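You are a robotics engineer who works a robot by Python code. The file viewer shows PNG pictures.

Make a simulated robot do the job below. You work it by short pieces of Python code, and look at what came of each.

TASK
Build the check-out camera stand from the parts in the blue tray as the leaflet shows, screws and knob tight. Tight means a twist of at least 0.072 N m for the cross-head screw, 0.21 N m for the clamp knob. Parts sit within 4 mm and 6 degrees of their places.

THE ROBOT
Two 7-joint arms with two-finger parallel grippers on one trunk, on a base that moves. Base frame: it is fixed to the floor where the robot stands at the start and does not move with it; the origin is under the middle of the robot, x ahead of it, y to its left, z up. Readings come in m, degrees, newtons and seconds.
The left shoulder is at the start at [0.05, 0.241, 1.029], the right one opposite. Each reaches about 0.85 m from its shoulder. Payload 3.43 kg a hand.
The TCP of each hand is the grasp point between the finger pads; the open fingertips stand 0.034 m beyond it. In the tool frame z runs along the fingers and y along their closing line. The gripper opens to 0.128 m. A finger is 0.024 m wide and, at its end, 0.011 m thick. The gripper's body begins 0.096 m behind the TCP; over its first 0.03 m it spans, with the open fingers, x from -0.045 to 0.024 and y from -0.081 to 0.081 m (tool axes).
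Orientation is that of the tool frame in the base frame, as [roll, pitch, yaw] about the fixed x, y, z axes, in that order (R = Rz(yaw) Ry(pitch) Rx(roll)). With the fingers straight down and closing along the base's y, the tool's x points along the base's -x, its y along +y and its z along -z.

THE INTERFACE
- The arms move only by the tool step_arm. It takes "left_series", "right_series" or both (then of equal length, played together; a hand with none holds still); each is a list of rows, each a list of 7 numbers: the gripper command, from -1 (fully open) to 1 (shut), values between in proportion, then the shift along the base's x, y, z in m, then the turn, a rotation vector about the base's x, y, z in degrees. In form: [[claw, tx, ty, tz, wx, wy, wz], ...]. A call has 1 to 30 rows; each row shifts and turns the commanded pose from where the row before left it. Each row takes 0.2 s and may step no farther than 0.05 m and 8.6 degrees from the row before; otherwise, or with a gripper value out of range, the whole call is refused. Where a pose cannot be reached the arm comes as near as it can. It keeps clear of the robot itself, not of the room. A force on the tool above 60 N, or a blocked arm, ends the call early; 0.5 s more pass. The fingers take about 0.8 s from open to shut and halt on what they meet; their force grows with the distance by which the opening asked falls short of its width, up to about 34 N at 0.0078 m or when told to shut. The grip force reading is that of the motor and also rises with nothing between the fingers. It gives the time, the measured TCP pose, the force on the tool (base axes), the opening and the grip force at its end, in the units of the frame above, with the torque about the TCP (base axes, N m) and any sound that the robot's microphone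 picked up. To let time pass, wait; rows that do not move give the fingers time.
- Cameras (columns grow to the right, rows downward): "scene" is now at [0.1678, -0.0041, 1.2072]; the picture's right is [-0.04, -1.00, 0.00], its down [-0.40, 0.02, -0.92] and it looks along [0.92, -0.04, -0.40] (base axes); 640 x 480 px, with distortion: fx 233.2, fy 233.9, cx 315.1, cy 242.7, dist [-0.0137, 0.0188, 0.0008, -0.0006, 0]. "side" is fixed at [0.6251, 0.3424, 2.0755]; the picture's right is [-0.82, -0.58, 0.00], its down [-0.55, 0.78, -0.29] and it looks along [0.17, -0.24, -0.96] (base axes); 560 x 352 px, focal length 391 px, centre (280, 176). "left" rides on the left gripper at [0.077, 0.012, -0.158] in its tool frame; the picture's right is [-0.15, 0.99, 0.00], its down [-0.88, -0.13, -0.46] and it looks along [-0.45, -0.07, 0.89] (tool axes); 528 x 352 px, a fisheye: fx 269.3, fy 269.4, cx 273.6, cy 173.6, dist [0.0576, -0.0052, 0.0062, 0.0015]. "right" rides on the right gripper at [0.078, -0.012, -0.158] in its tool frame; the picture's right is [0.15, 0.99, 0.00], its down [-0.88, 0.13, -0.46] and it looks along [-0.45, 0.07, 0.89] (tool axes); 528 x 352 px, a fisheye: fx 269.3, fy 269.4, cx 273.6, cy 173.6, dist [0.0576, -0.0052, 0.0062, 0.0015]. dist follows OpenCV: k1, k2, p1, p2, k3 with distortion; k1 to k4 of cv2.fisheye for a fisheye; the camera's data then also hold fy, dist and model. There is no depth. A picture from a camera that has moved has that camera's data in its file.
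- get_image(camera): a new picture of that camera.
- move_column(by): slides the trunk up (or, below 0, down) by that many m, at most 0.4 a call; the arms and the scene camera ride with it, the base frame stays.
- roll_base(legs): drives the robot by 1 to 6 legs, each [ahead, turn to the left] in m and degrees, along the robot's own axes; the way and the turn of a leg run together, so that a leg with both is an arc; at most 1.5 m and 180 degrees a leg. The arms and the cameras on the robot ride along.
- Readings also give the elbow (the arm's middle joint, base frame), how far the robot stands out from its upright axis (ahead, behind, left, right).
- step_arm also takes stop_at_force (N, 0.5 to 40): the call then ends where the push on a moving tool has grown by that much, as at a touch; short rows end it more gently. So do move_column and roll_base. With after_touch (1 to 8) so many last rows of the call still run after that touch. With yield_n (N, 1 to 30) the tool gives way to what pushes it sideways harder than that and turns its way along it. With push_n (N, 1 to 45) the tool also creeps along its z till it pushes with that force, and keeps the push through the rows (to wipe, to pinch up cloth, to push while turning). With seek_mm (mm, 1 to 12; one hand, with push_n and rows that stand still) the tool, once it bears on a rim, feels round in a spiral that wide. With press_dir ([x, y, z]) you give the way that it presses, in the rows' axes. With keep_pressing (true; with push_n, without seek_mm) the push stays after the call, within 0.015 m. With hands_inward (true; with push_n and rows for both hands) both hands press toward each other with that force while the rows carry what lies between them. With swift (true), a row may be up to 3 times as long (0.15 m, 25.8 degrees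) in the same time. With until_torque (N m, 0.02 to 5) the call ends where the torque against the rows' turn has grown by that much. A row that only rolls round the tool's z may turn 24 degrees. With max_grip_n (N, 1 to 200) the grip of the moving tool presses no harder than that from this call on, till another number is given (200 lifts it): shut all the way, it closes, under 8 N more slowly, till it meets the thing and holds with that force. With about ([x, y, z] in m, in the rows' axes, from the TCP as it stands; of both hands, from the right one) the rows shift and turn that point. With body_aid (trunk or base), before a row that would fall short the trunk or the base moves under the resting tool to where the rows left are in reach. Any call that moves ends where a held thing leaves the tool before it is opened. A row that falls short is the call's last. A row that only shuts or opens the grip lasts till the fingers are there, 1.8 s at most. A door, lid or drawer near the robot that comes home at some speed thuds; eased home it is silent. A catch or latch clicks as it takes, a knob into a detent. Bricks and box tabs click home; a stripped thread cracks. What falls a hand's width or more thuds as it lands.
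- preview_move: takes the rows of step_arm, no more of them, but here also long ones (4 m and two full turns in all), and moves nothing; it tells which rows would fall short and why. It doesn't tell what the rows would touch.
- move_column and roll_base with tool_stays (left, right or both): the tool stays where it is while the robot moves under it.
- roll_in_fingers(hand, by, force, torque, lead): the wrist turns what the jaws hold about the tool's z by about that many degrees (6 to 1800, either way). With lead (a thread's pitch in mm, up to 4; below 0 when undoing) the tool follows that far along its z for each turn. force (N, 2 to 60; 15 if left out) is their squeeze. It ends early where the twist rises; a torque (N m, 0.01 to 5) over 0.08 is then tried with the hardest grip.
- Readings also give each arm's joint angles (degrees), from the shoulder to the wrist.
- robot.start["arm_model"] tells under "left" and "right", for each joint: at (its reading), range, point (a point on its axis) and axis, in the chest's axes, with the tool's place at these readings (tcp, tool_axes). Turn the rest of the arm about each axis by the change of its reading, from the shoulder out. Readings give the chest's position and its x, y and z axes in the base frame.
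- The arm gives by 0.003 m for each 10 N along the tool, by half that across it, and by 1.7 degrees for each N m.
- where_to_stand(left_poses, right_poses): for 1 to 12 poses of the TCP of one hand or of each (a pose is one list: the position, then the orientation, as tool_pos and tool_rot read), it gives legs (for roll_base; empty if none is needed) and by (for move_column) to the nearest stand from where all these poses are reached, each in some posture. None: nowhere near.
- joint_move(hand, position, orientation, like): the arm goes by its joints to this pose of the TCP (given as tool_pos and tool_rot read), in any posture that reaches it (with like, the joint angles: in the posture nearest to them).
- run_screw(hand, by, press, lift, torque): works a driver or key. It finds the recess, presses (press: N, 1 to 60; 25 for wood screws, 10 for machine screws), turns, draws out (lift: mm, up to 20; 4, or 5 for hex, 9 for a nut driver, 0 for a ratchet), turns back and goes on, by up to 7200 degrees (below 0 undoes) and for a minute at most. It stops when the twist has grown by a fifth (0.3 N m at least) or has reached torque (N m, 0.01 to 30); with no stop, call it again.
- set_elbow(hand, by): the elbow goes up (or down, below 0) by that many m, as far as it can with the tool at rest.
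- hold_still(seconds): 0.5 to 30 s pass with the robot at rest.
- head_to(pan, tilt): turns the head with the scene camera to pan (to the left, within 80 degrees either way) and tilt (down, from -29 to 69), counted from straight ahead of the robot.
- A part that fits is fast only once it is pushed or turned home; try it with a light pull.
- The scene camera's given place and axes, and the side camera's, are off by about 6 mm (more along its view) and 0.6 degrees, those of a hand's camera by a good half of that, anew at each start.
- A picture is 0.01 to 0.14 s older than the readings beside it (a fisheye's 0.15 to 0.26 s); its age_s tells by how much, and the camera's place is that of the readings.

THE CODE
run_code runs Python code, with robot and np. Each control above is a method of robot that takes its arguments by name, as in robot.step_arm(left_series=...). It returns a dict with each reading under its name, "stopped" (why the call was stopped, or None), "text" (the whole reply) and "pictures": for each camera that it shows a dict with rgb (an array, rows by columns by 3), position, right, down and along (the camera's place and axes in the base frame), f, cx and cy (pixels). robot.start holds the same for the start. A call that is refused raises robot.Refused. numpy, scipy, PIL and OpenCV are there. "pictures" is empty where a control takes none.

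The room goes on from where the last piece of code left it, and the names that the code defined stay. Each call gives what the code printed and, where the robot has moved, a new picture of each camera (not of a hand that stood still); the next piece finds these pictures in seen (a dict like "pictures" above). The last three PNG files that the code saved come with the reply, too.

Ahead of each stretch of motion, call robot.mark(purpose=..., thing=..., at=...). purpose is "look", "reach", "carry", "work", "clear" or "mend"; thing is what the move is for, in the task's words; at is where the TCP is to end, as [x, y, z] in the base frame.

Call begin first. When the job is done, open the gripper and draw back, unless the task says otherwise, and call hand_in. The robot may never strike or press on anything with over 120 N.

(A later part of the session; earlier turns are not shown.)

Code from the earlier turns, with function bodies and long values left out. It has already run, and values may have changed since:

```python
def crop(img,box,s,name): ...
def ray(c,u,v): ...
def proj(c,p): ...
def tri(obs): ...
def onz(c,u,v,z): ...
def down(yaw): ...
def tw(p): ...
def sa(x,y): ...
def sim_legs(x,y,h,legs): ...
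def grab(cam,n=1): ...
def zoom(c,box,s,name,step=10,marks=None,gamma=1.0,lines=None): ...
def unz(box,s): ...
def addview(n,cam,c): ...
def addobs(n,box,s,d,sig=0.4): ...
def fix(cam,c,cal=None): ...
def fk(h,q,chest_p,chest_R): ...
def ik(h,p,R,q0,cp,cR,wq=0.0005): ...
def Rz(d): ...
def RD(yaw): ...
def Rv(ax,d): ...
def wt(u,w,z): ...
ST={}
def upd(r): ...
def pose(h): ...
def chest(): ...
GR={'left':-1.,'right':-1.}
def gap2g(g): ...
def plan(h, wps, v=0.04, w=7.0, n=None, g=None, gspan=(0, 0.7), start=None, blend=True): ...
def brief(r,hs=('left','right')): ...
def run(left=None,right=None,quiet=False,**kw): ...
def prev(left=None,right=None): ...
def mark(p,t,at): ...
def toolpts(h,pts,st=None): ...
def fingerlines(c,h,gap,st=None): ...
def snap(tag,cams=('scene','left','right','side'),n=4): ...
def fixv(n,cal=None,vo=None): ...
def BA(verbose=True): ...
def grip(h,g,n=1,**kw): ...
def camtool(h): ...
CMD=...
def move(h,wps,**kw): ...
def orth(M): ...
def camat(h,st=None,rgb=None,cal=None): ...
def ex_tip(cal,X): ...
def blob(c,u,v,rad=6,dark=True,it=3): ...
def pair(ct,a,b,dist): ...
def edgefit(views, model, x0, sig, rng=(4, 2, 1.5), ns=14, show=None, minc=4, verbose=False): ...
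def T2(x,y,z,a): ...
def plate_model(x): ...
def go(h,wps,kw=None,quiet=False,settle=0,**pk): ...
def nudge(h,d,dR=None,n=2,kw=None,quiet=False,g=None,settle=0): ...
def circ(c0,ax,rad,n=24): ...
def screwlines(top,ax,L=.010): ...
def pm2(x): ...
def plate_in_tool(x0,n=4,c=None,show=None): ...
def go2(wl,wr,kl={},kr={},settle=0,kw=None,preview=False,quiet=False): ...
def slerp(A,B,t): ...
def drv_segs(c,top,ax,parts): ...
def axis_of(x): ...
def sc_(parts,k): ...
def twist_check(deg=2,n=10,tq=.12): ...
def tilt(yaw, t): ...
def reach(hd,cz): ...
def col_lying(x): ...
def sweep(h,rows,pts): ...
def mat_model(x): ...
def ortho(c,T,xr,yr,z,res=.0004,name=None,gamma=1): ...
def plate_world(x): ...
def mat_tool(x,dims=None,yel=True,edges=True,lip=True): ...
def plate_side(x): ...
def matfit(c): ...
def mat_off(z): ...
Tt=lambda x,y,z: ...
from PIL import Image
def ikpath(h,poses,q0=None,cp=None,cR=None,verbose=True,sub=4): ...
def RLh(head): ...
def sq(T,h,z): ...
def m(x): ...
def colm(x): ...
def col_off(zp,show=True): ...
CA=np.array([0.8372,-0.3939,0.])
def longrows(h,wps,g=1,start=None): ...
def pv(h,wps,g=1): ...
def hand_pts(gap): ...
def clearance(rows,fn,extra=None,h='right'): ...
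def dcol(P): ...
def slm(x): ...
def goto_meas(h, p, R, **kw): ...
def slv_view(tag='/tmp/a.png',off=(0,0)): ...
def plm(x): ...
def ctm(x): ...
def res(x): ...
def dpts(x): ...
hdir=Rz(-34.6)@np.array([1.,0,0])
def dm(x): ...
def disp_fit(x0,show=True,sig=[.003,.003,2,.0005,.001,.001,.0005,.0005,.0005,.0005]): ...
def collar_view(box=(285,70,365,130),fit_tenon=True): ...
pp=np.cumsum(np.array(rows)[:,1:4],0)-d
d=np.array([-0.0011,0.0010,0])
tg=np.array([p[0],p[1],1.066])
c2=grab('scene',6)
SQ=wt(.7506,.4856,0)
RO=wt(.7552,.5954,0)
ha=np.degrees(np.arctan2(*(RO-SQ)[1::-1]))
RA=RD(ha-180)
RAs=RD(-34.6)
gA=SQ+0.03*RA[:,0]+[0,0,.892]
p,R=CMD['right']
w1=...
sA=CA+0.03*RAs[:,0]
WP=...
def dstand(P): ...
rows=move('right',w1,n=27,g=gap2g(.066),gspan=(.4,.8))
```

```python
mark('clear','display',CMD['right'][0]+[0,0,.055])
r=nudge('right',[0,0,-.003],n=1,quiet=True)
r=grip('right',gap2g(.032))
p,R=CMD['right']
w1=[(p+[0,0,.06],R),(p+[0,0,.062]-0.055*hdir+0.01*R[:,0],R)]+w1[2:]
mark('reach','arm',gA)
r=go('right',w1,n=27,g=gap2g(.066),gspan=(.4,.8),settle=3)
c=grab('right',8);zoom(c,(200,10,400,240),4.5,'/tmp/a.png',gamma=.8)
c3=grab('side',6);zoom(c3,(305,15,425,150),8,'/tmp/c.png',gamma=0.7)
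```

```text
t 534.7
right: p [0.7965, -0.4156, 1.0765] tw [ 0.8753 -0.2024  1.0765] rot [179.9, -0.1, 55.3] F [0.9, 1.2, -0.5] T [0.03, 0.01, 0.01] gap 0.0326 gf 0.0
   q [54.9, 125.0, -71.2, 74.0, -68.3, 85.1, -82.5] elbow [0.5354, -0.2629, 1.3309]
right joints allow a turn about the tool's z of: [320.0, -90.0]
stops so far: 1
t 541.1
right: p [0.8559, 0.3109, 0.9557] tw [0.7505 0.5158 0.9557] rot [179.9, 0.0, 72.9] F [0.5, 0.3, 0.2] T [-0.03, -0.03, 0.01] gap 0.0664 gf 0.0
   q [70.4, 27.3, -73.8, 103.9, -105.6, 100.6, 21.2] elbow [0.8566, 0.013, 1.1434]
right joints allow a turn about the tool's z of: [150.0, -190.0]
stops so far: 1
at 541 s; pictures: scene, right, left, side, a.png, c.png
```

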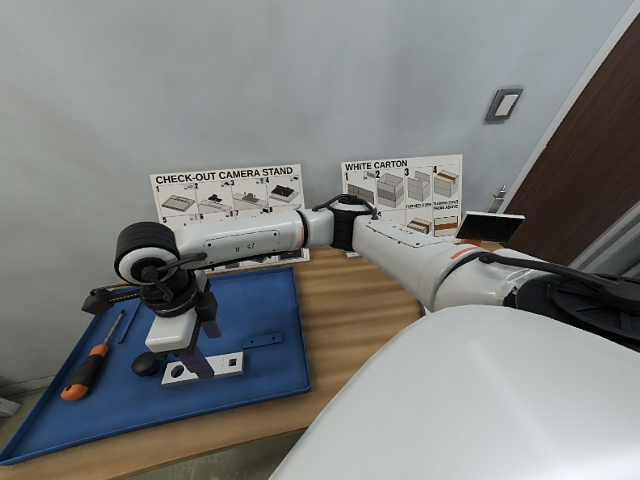

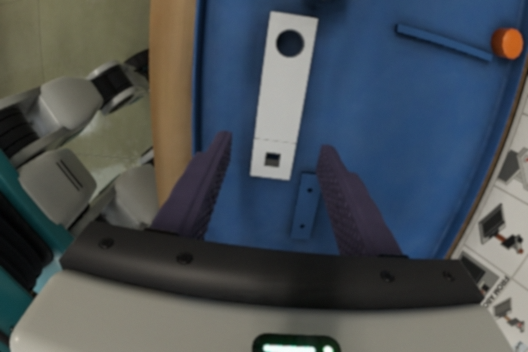

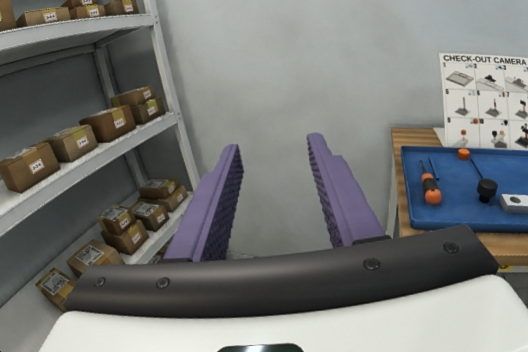

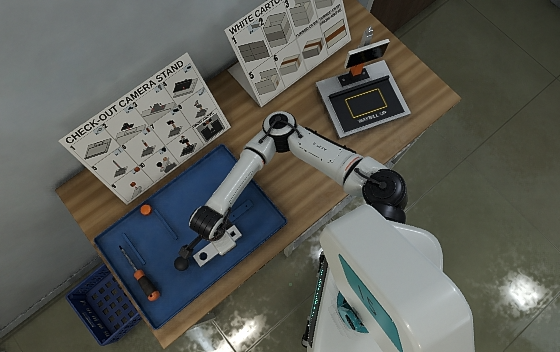

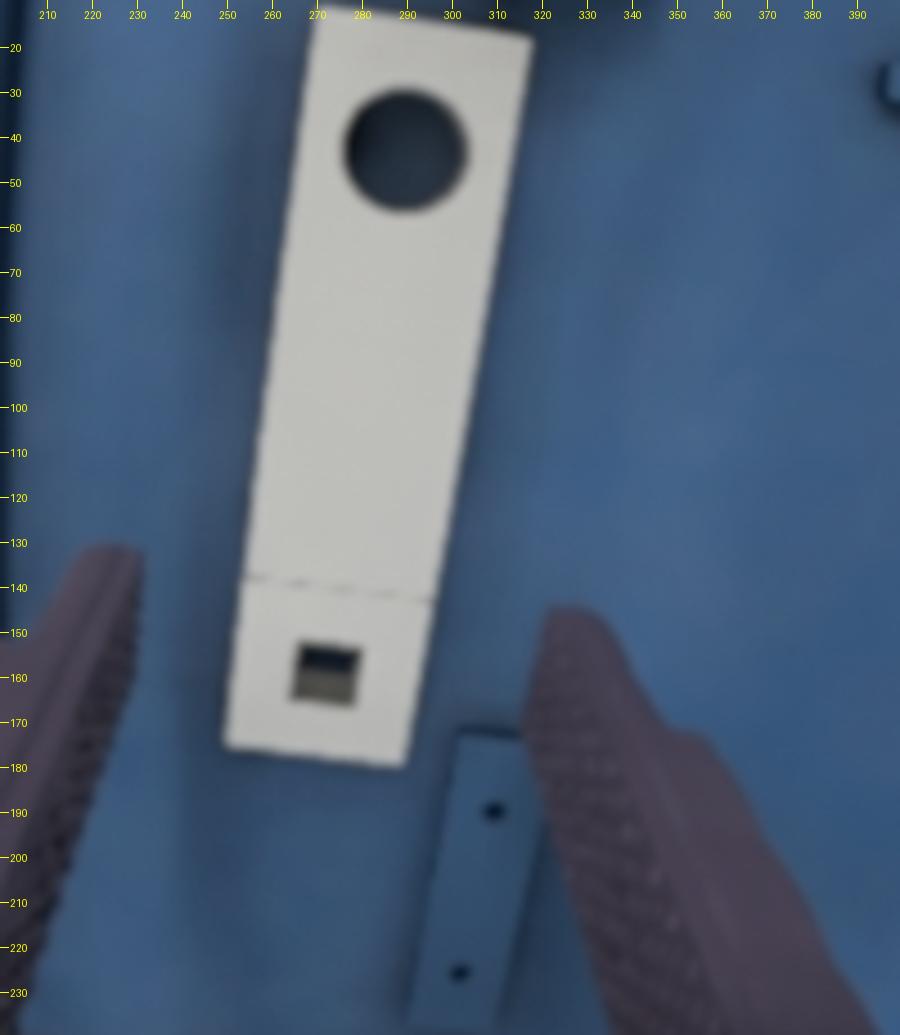

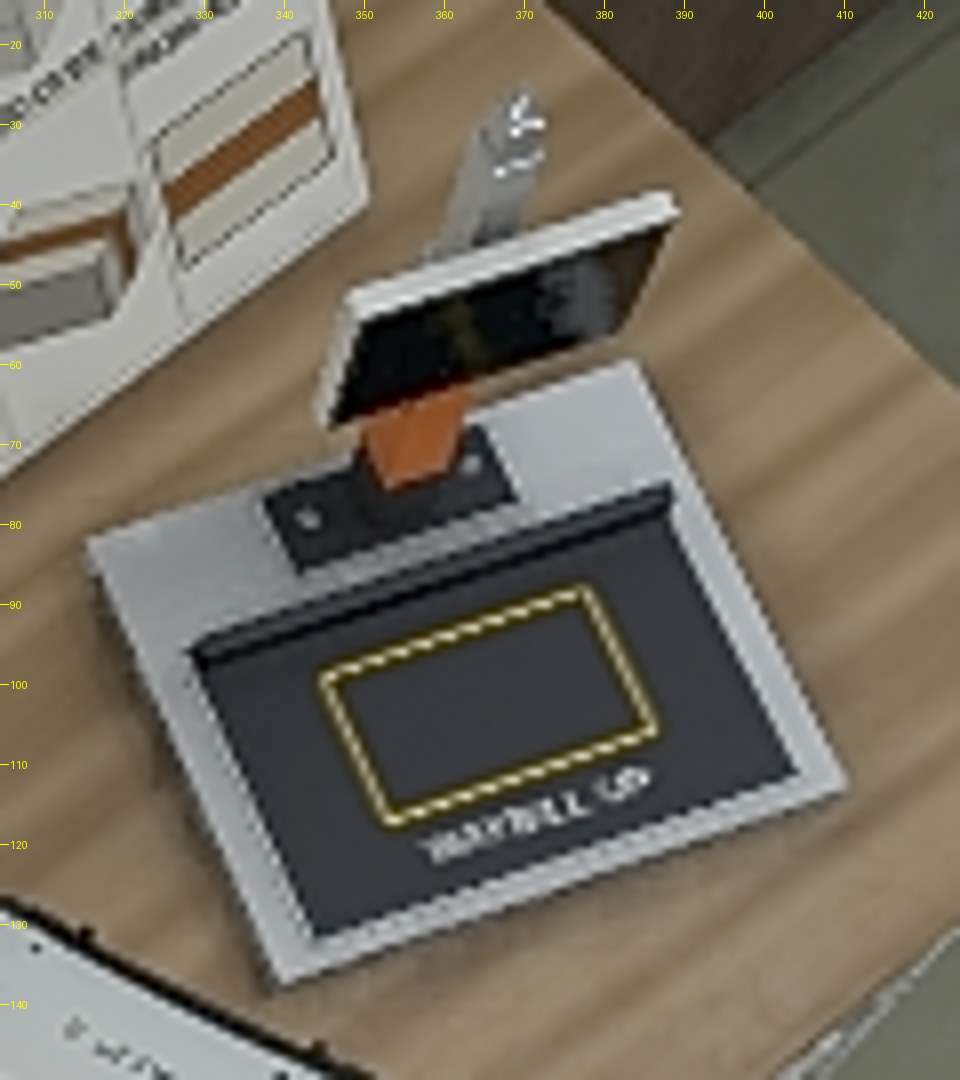

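```python
def am(x,full=True):
    T=T2(x[0],x[1],x[2],x[3]);hw=x[4];i=x[5];e0=x[6];e1=x[7]
    S=sq(T,i,0)+[(T(-e0,-hw,0),T(-e0,hw,0)),(T(.05,hw,0),T(e1,hw,0)),(T(.05,-hw,0),T(e1,-hw,0)),(T(-e0,hw,0),T(.005,hw,0)),(T(-e0,-hw,0),T(.005,-hw,0))]
    cc=circ(T(x[8],0,0),[0,0,1],x[9],13);S+=[(cc[k],cc[k+1]) for k in range(12)]
    if full: S+=[(T(e1,-hw,0),T(e1,hw,0))]
    return S
c=grab('right',8);cb=camat('right',st=pose('right'),rgb=c['rgb']);VA1=cb
xa=edgefit([cb],am,[SQ[0],SQ[1],.874,ha,.02,.0073,.02,.135,.11,.012],[.004,.004,.001,2,.001,.001,.003,.004,.002,.001],rng=(4,2,1.5),ns=8,show={0:((235,0,335,190),5.5,'/tmp/a.png',.8)},verbose=True);print(xa)
```

```text
n 176 med px 0.10156695026409213
[ 0.8495  0.2829  0.8738 73.2738  0.0201  0.0069  0.0201  0.1341  0.1091  0.012 ]
at 541 s; pictures: a.png
```

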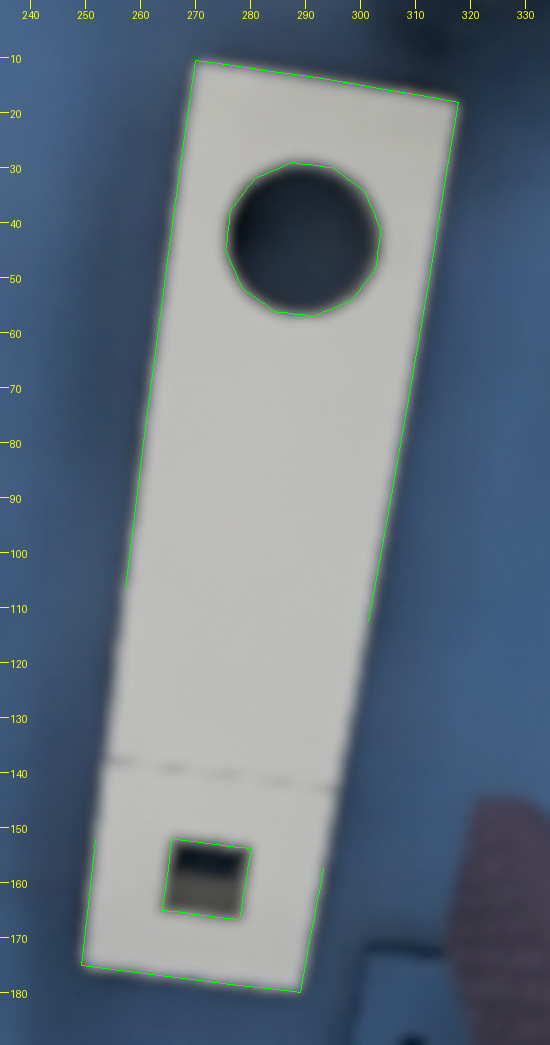

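```python
RA=RD(xa[3]-180);gA=np.array([xa[0],xa[1],.8925])+0.035*RA[:,0]
mark('reach','arm',gA)
r=goto_meas('right',gA,RA,n=5,g=gap2g(.056),settle=2)
def arm_fit(x0,show=True):
    c=grab('right',8);cb=camat('right',st=pose('right'),rgb=c['rgb'])
    x=edgefit([cb],lambda x:am(x,False),x0,[.003,.003,.001,2,.0003,.0003,.0005,.0005,.0005,.0005],rng=(3,2,1.5),ns=8,show={0:((225,0,345,230),4.5,'/tmp/a.png',.8)} if show else None,verbose=True)
    p,R=pose('right');print(x,'hole in tool',R.T@(x[:3]-p));return x,cb
xa2,_=arm_fit(xa)
```

```text
t 543.0
right: p [0.8623, 0.3171, 0.8919] tw [0.7551 0.5234 0.8919] rot [179.9, -0.3, 72.9] F [-0.5, -0.1, 0.5] T [0.0, -0.02, 0.02] gap 0.0565 gf 0.0
   q [65.2, 26.2, -78.0, 99.0, -111.9, 93.6, 18.3] elbow [0.8493, 0.0171, 1.1152]
right joints allow a turn about the tool's z of: [170.0, -190.0]
stops so far: 1
n 168 med px 0.10574214644132346
[ 0.8505  0.282   0.8731 73.2731  0.0199  0.007   0.0199  0.1341  0.1089  0.0122] hole in tool [-0.0372 -0.001   0.0186]
at 543 s; pictures: scene, right, side, a.png
```

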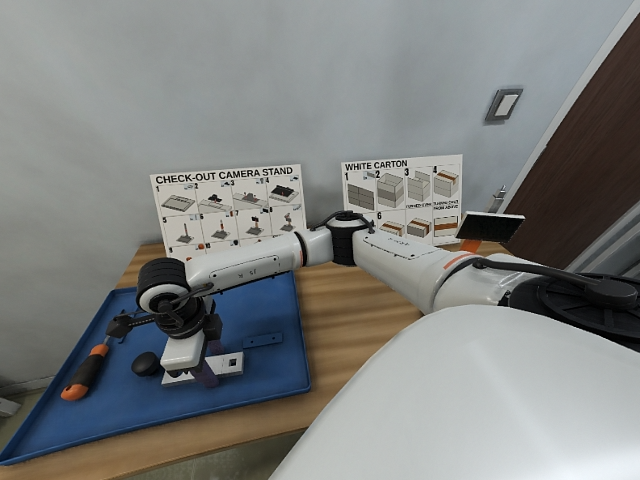

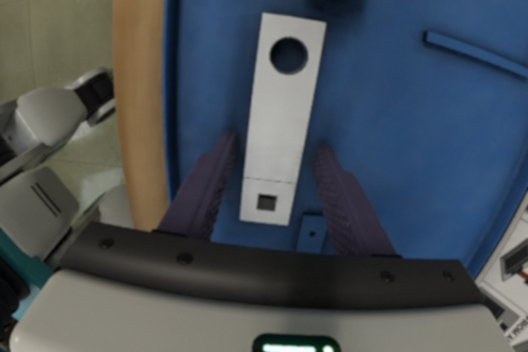

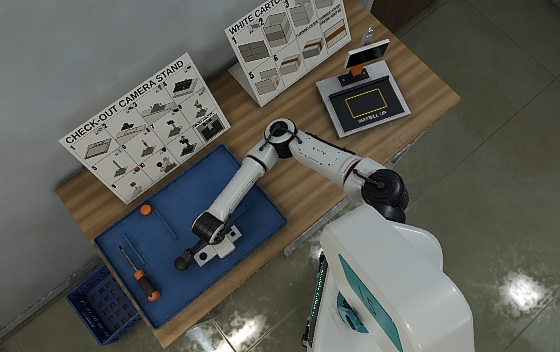

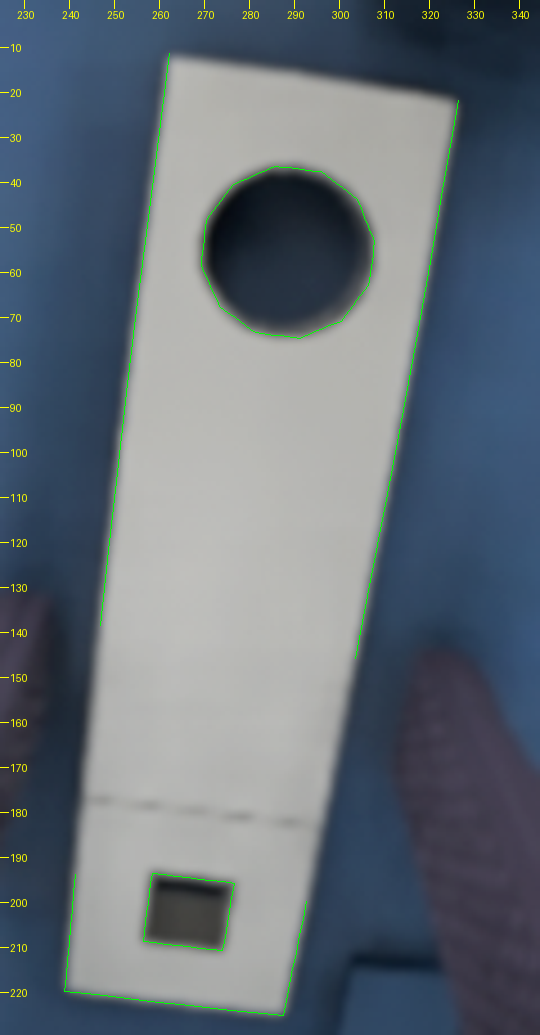

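```python
r=nudge('right',CMD['right'][1]@np.array([0,-0.0008,0]),n=1,g=1,settle=4)
xa3,_=arm_fit(xa2)
p,R=pose('right');AT=R.T@(xa3[:3]-p);print('yaw in tool',xa3[3]-ST['right_tool_rot'][2])
RAs=RD(-34.6);sA=CA-RAs@(AT*[1,1,0]);ldir=Rz(-34.6)@np.array([0,1.,0])
zT=1.1424+.012+.018+AT[2];print(sA,zT)
side=sA+0.04*ldir+[0,0,zT]
p=CMD['right'][0]
w2=[(p+[0,0,.06],RA),(np.array([0.88,0.08,1.04]),RD(-90)),(np.array([0.84,-0.18,1.12]),RD(-58)),(side+0.05*ldir+[0,0,-.002],RD(-38)),(side,RAs)]
ext=np.array([[xx,yy,zz] for xx in np.linspace(-.057,.097,9) for yy in(-.02,0,.02) for zz in(.018,.037)])
rows=move('right',w2,n=26);print(clearance(rows,dstand,ext),np.abs(np.array(rows)[:,4:]).max(),np.linalg.norm(np.array(rows)[:,1:4],axis=1).max());prev(right=rows)
```

```text
t 544.4
right: p [0.8613, 0.3169, 0.8929] tw [0.7542 0.5229 0.8929] rot [179.9, 0.0, 72.8] F [0.3, -0.6, -0.1] T [0.04, -0.01, -0.02] gap 0.0394 gf 34.2
   q [65.2, 26.2, -78.1, 99.2, -111.8, 93.8, 18.5] elbow [0.8493, 0.0171, 1.1152]
right joints allow a turn about the tool's z of: [170.0, -190.0]
stops so far: 1
n 168 med px 0.1012161837065354
[ 0.8509  0.2816  0.8739 73.2666  0.02    0.0071  0.0201  0.1341  0.1091  0.0123] hole in tool [-0.0368  0.0005  0.019 ]
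yaw in tool 0.46661189733542585
[ 0.8066 -0.3734  0.    ] 1.191431366331155
[0.579, 0.579, 0.579, 0.572, 0.552, 0.52, 0.485, 0.451, 0.417, 0.382, 0.347, 0.31, 0.274, 0.238, 0.202, 0.167, 0.132, 0.098, 0.07, 0.057, 0.063, 0.058, 0.04, 0.026, 0.018, 0.015] 5.375180363442904 0.037407412918097536
26 rows: every row is in reach
at 544 s; pictures: scene, right, side, a.png
```

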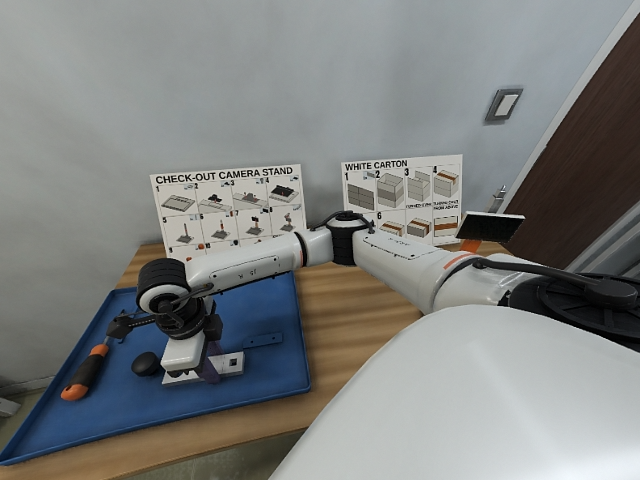

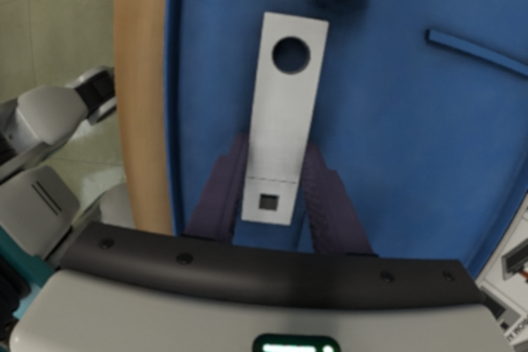

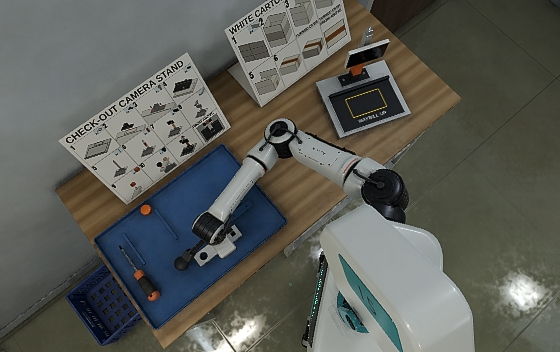

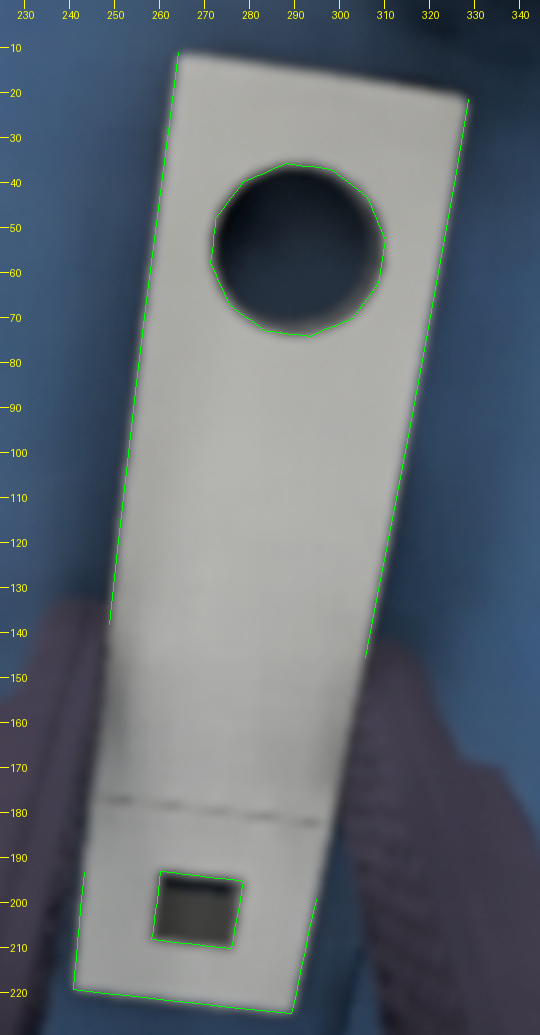

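```python
RAs=RD(-34.6-0.3);sA=CA-RAs@(AT*[1,1,0])
topA=sA+[0,0,zT]
w2=[(p+[0,0,.06],RA),(np.array([0.88,0.08,1.04]),RD(-90)),(np.array([0.84,-0.18,1.12]),RD(-58)),(topA+0.09*ldir+[0,0,-.002],RD(-39)),(topA,RAs)]
rows=move('right',w2,n=26);print(clearance(rows,dstand,ext)[-8:])
mark('carry','arm',sA+[0,0,1.149])
r=go('right',w2,n=26,settle=4)
c2=grab('scene',6);zoom(c2,(440,100,640,260),6,'/tmp/b.png',gamma=.7)
def arm_view(box=(235,175,305,240)):
    c=grab('right',8);p,R=pose('right');cb=camat('right',st=(p,R),rgb=c['rgb'])
    tp=p+R@AT;yaw=ST['right_tool_rot'][2]+.4
    x=edgefit([cb],lambda x:am(x,False),list(tp)+[yaw]+list(xa3[4:]),[.002,.002,.001,1,.0002,.0002,.0002,.0002,.0002,.0002],rng=(2,1.5),ns=8)
    print('hole',x[:4],'pred',tp)
    Tc=T2(CA[0],CA[1],0,-34.6)
    L=[proj(cb,np.linspace(a,b,5)) for a,b in am(x)[:5]]+[proj(cb,circ(Tc(0,0,1.1424),[0,0,1],.0023))]+[proj(cb,np.linspace(a,b,5)) for a,b in sq(Tc,.007,1.1296)]
    s=700/(box[2]-box[0]);im1=zoom(c,box,s,None,gamma=.8);im2=zoom(c,box,s,None,gamma=.8,lines=L)
    im=Image.new('RGB',(1400,im1.size[1]));im.paste(im1,(0,0));im.paste(im2,(700,0));im.save('/tmp/a.png')
    return x,cb
xa4,cb=arm_view()
```

```text
[0.057, 0.061, 0.054, 0.029, 0.012, 0.012, 0.012, 0.012]
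t 550.5
right: p [0.8062, -0.3725, 1.1914] tw [ 0.8739 -0.1582  1.1914] rot [-179.7, -0.1, 144.7] F [-1.1, 0.0, -0.2] T [0.0, -0.04, -0.02] gap 0.0394 gf 34.0
   q [50.1, 126.2, -48.0, 73.7, -70.6, 103.4, -165.0] elbow [0.5407, -0.2545, 1.3528]
right joints allow a turn about the tool's z of: [360.0, -10.0]
stops so far: 1
hole [  0.8364  -0.3934   1.1721 145.0947] pred [ 0.8364 -0.3934  1.1723]
at 551 s; pictures: scene, right, side, b.png, a.png
```

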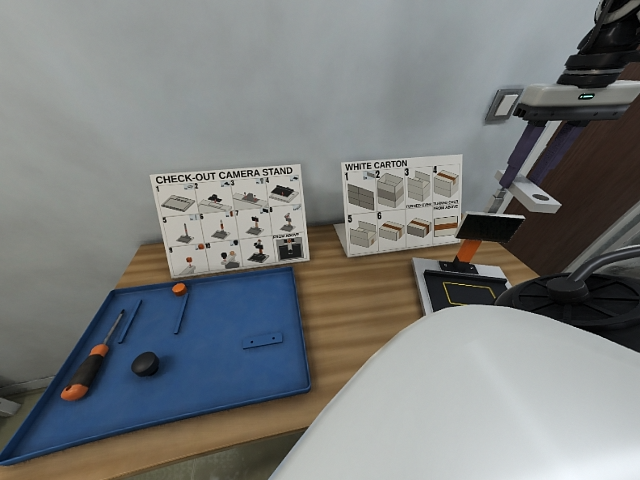

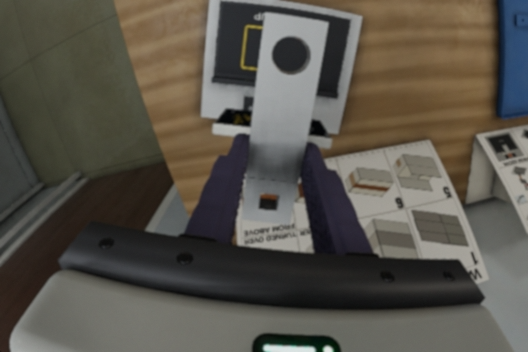

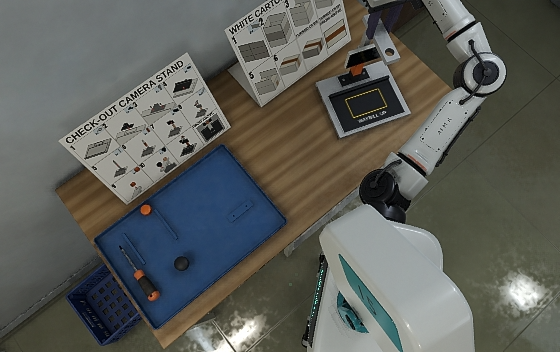

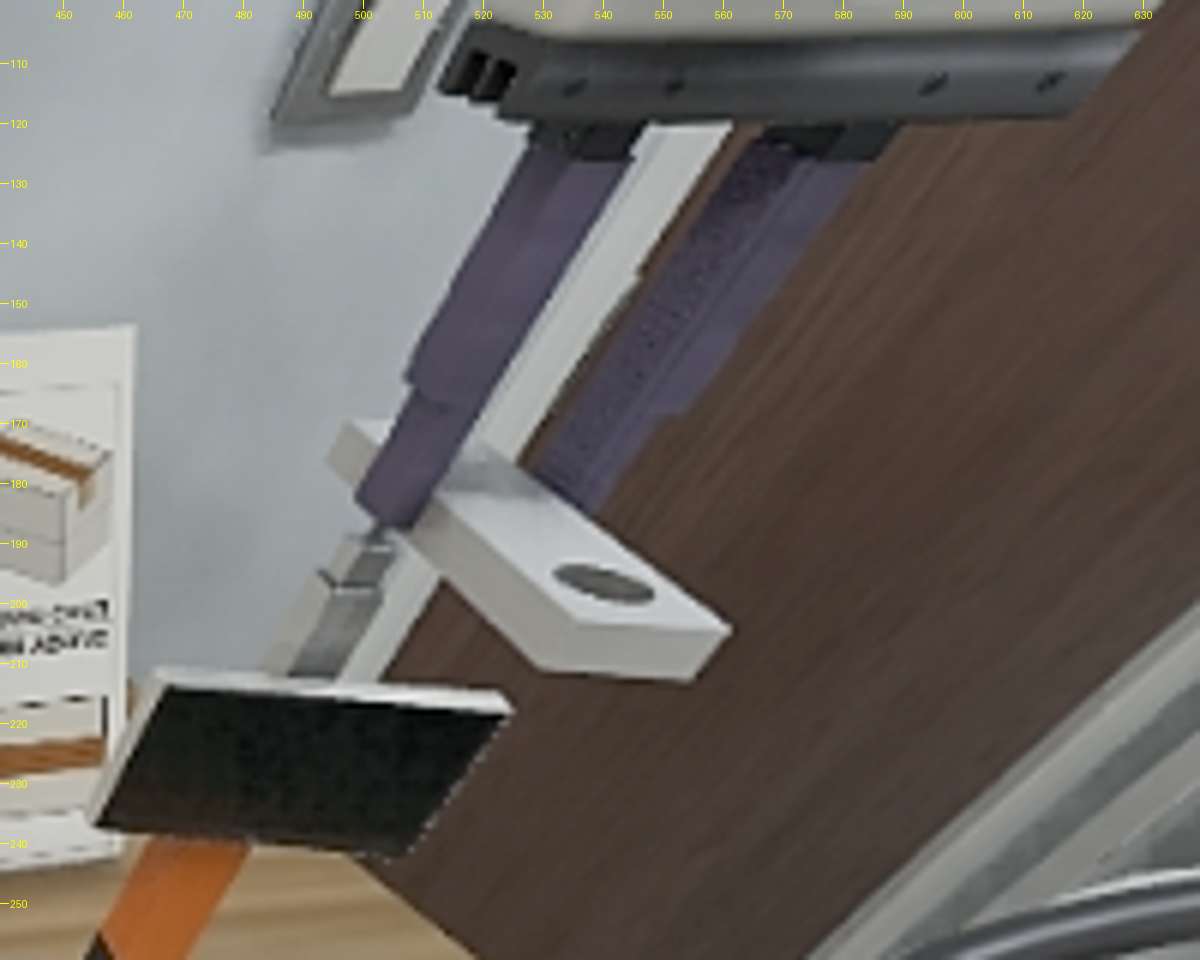

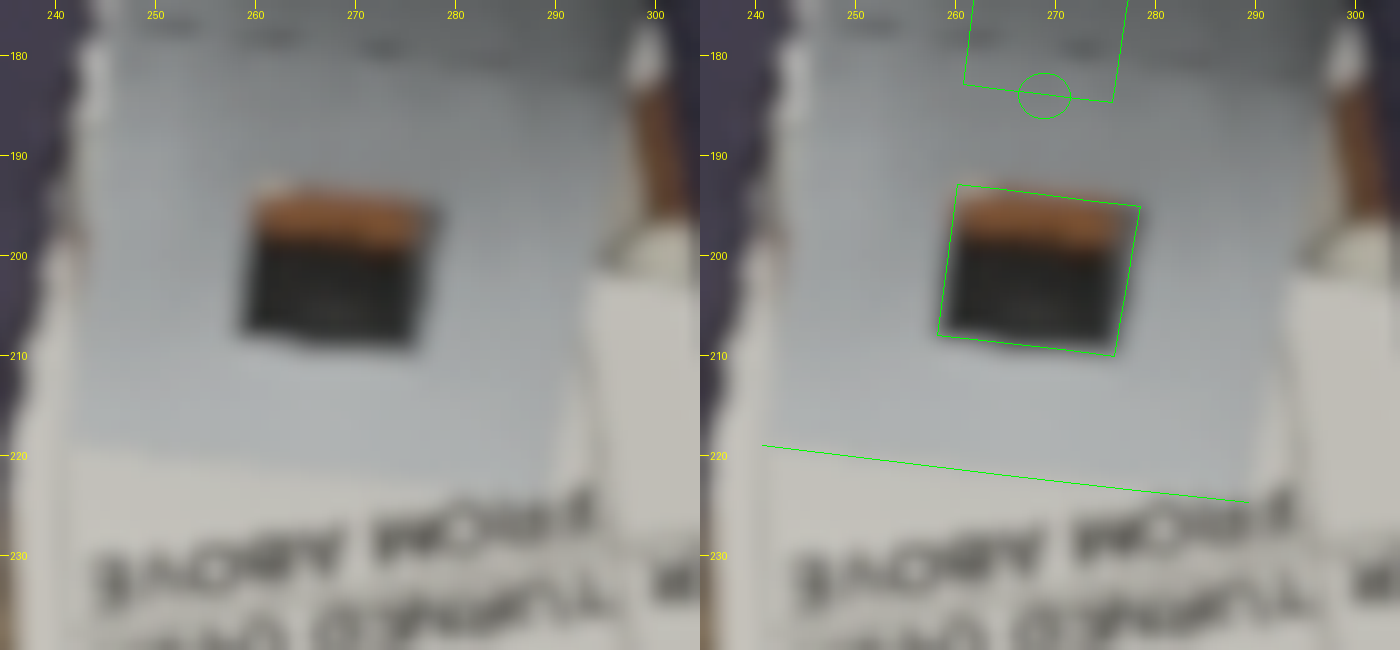

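```python
p,R=CMD['right'];d=np.array([0.0007,-0.0007,0])
r=go('right',[(p+d+[0,0,-.022],Rz(.3)@R)],n=4,settle=3)
xa4,cb=arm_view((245,180,295,225))
```

```text
t 552.0
right: p [0.8086, -0.3742, 1.1716] tw [ 0.8766 -0.1593  1.1716] rot [-179.8, -0.2, 145.3] F [0.8, 0.3, -0.7] T [-0.01, -0.02, 0.0] gap 0.0394 gf 33.7
   q [52.5, 125.9, -52.0, 75.8, -71.0, 100.7, -165.0] elbow [0.5373, -0.2551, 1.3443]
right joints allow a turn about the tool's z of: [360.0, -10.0]
stops so far: 1
hole [  0.839   -0.3947   1.1521 145.6943] pred [ 0.839  -0.3948  1.1524]
at 552 s; pictures: scene, right, side, a.png
```

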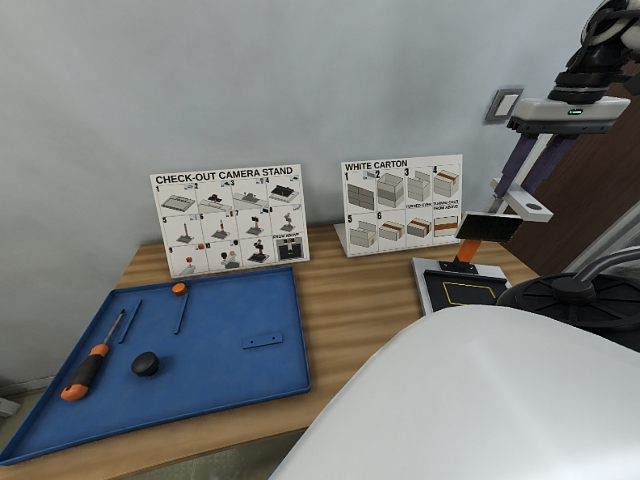

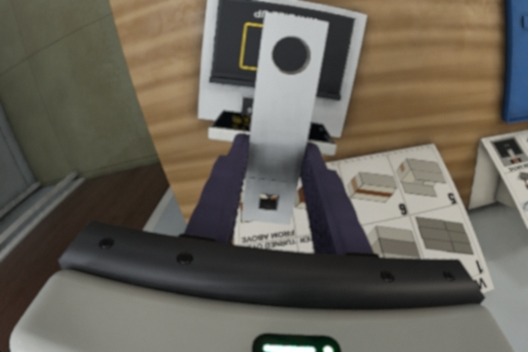

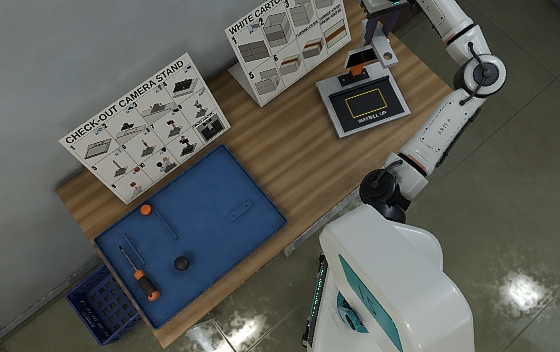

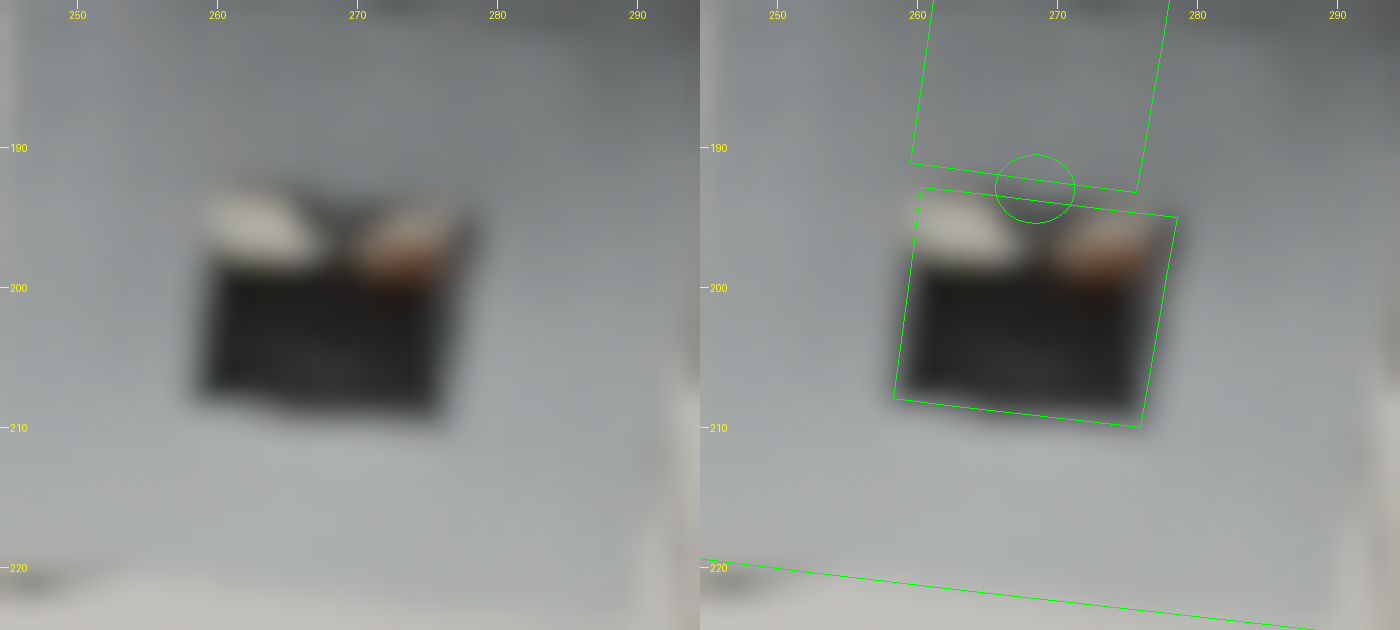

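```python
p,R=CMD['right'];d=-0.0012*hdir-0.0003*ldir
r=nudge('right',d+[0,0,-.002],n=2,settle=2)
xa4,cb=arm_view((245,180,295,225))
```

```text
t 552.9
right: p [0.8067, -0.3738, 1.1706] tw [ 0.8747 -0.1594  1.1706] rot [-179.8, -0.2, 145.3] F [-0.1, -0.7, -0.7] T [-0.03, 0.0, -0.01] gap 0.0394 gf 33.4
   q [52.8, 126.2, -52.4, 76.3, -71.0, 100.6, -164.9] elbow [0.5392, -0.2595, 1.3463]
right joints allow a turn about the tool's z of: [360.0, -10.0]
stops so far: 1
hole [  0.8371  -0.3943   1.151  145.7145] pred [ 0.8371 -0.3944  1.1514]
at 553 s; pictures: scene, side, a.png
```

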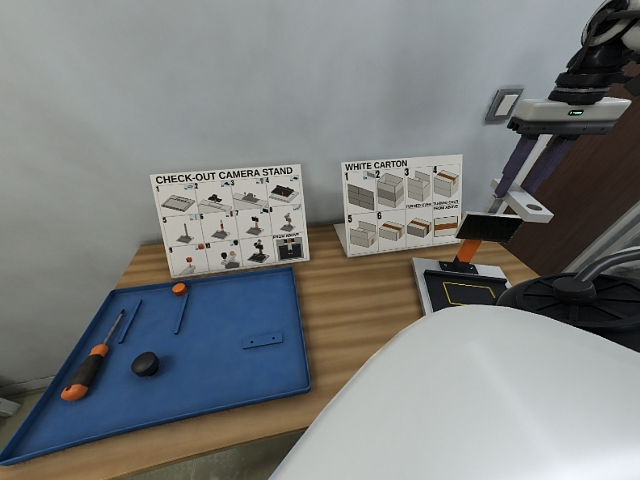

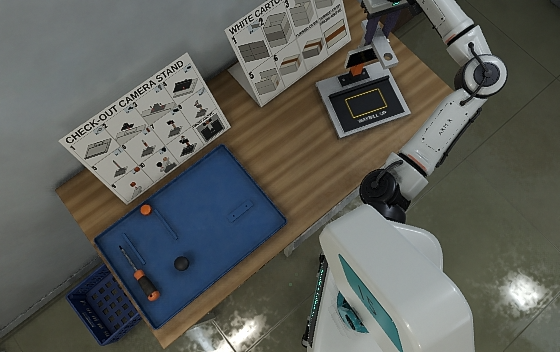

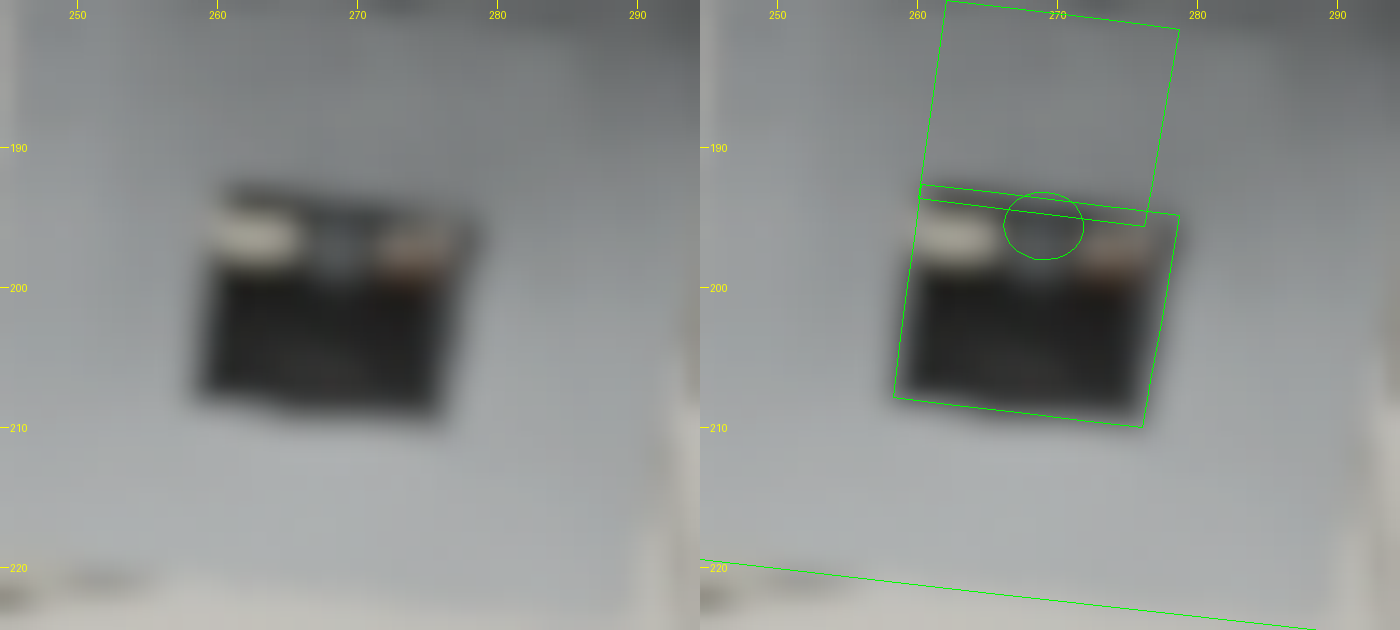

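```python
p,R=CMD['right']
r=go('right',[(p+0.0003*hdir+[0,0,-.030],R)],n=8,kw=dict(stop_at_force=7))
xa4,cb=arm_view((235,175,305,240))
```

```text
t 554.9
right: p [0.8082, -0.3736, 1.1519] tw [ 0.8761 -0.1588  1.1519] rot [-179.8, -0.3, 145.3] F [-0.1, 0.2, -1.3] T [0.01, -0.06, -0.01] gap 0.0394 gf 34.0
   q [54.3, 126.1, -55.7, 77.9, -71.2, 98.2, -164.4] elbow [0.5339, -0.2588, 1.3419]
right joints allow a turn about the tool's z of: [360.0, -10.0]
stops so far: 1
stopped in row 7 (right hand): the force on the tool changed by as much as was asked; the commanded pose now lies on the row's line, as far along as the tool got
hole [  0.8386  -0.394    1.1325 145.7087] pred [ 0.8386 -0.3941  1.1327]
at 555 s; pictures: scene, right, left, side, a.png
```

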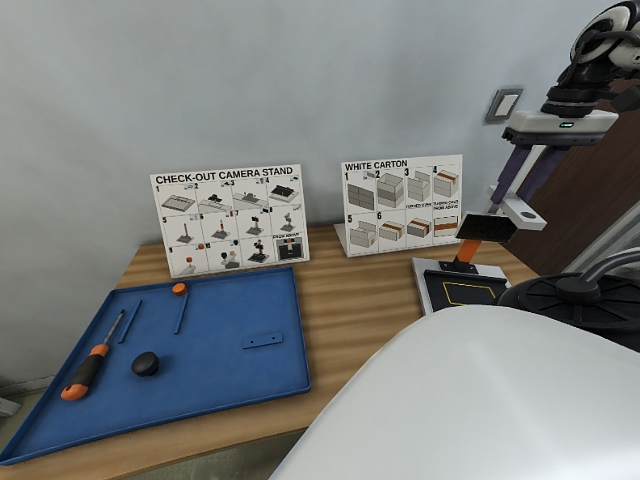

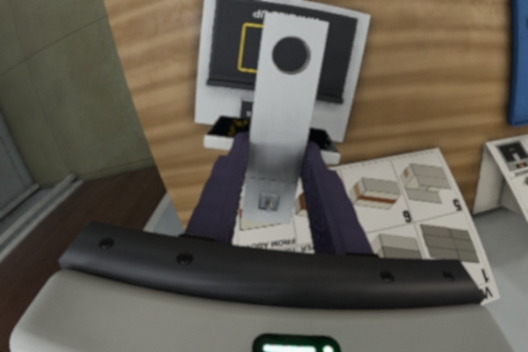

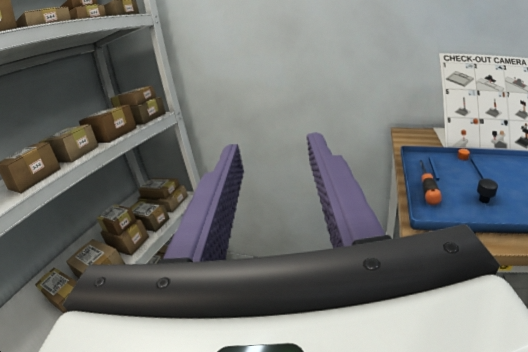

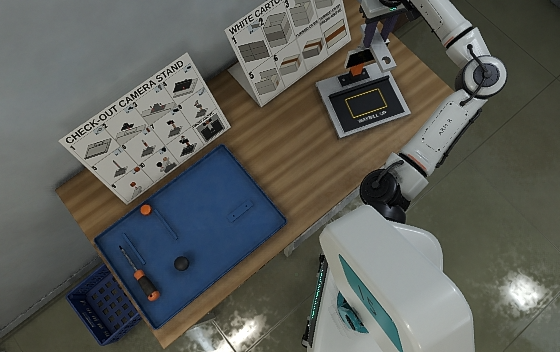

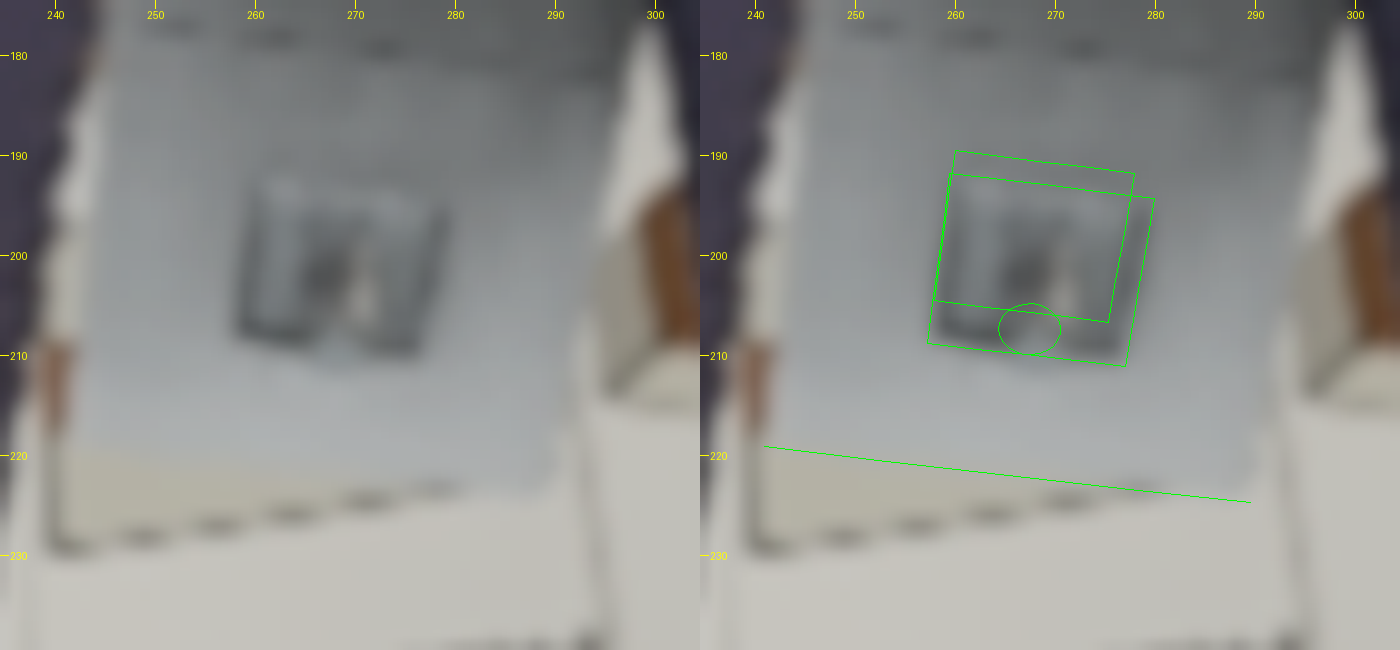

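```python
mark('work','arm',CMD['right'][0]+[0,0,-.003])
r=nudge('right',[-0.0005,0,-.007],n=3,settle=3);print(r['right_mean force'])
xa4,cb=arm_view((235,175,305,240))
c2=grab('scene',6);zoom(c2,(440,130,600,260),7,'/tmp/b.png',gamma=.7)
```

```text
t 556.1
right: p [0.8073, -0.3736, 1.1511] tw [ 0.8752 -0.159   1.1511] rot [-179.8, 0.7, 145.1] F [0.6, 0.7, 6.7] T [-0.13, -0.28, -0.02] gap 0.0394 gf 33.7
   q [55.2, 126.8, -56.5, 79.1, -71.3, 97.1, -164.1] elbow [0.53, -0.2569, 1.3377]
right joints allow a turn about the tool's z of: [360.0, -10.0]
stops so far: 1
[0.31, -0.43, 7.35]
hole [  0.8379  -0.3944   1.1325 145.5493] pred [ 0.8379 -0.3944  1.1325]
at 556 s; pictures: scene, left, side, a.png, b.png
```

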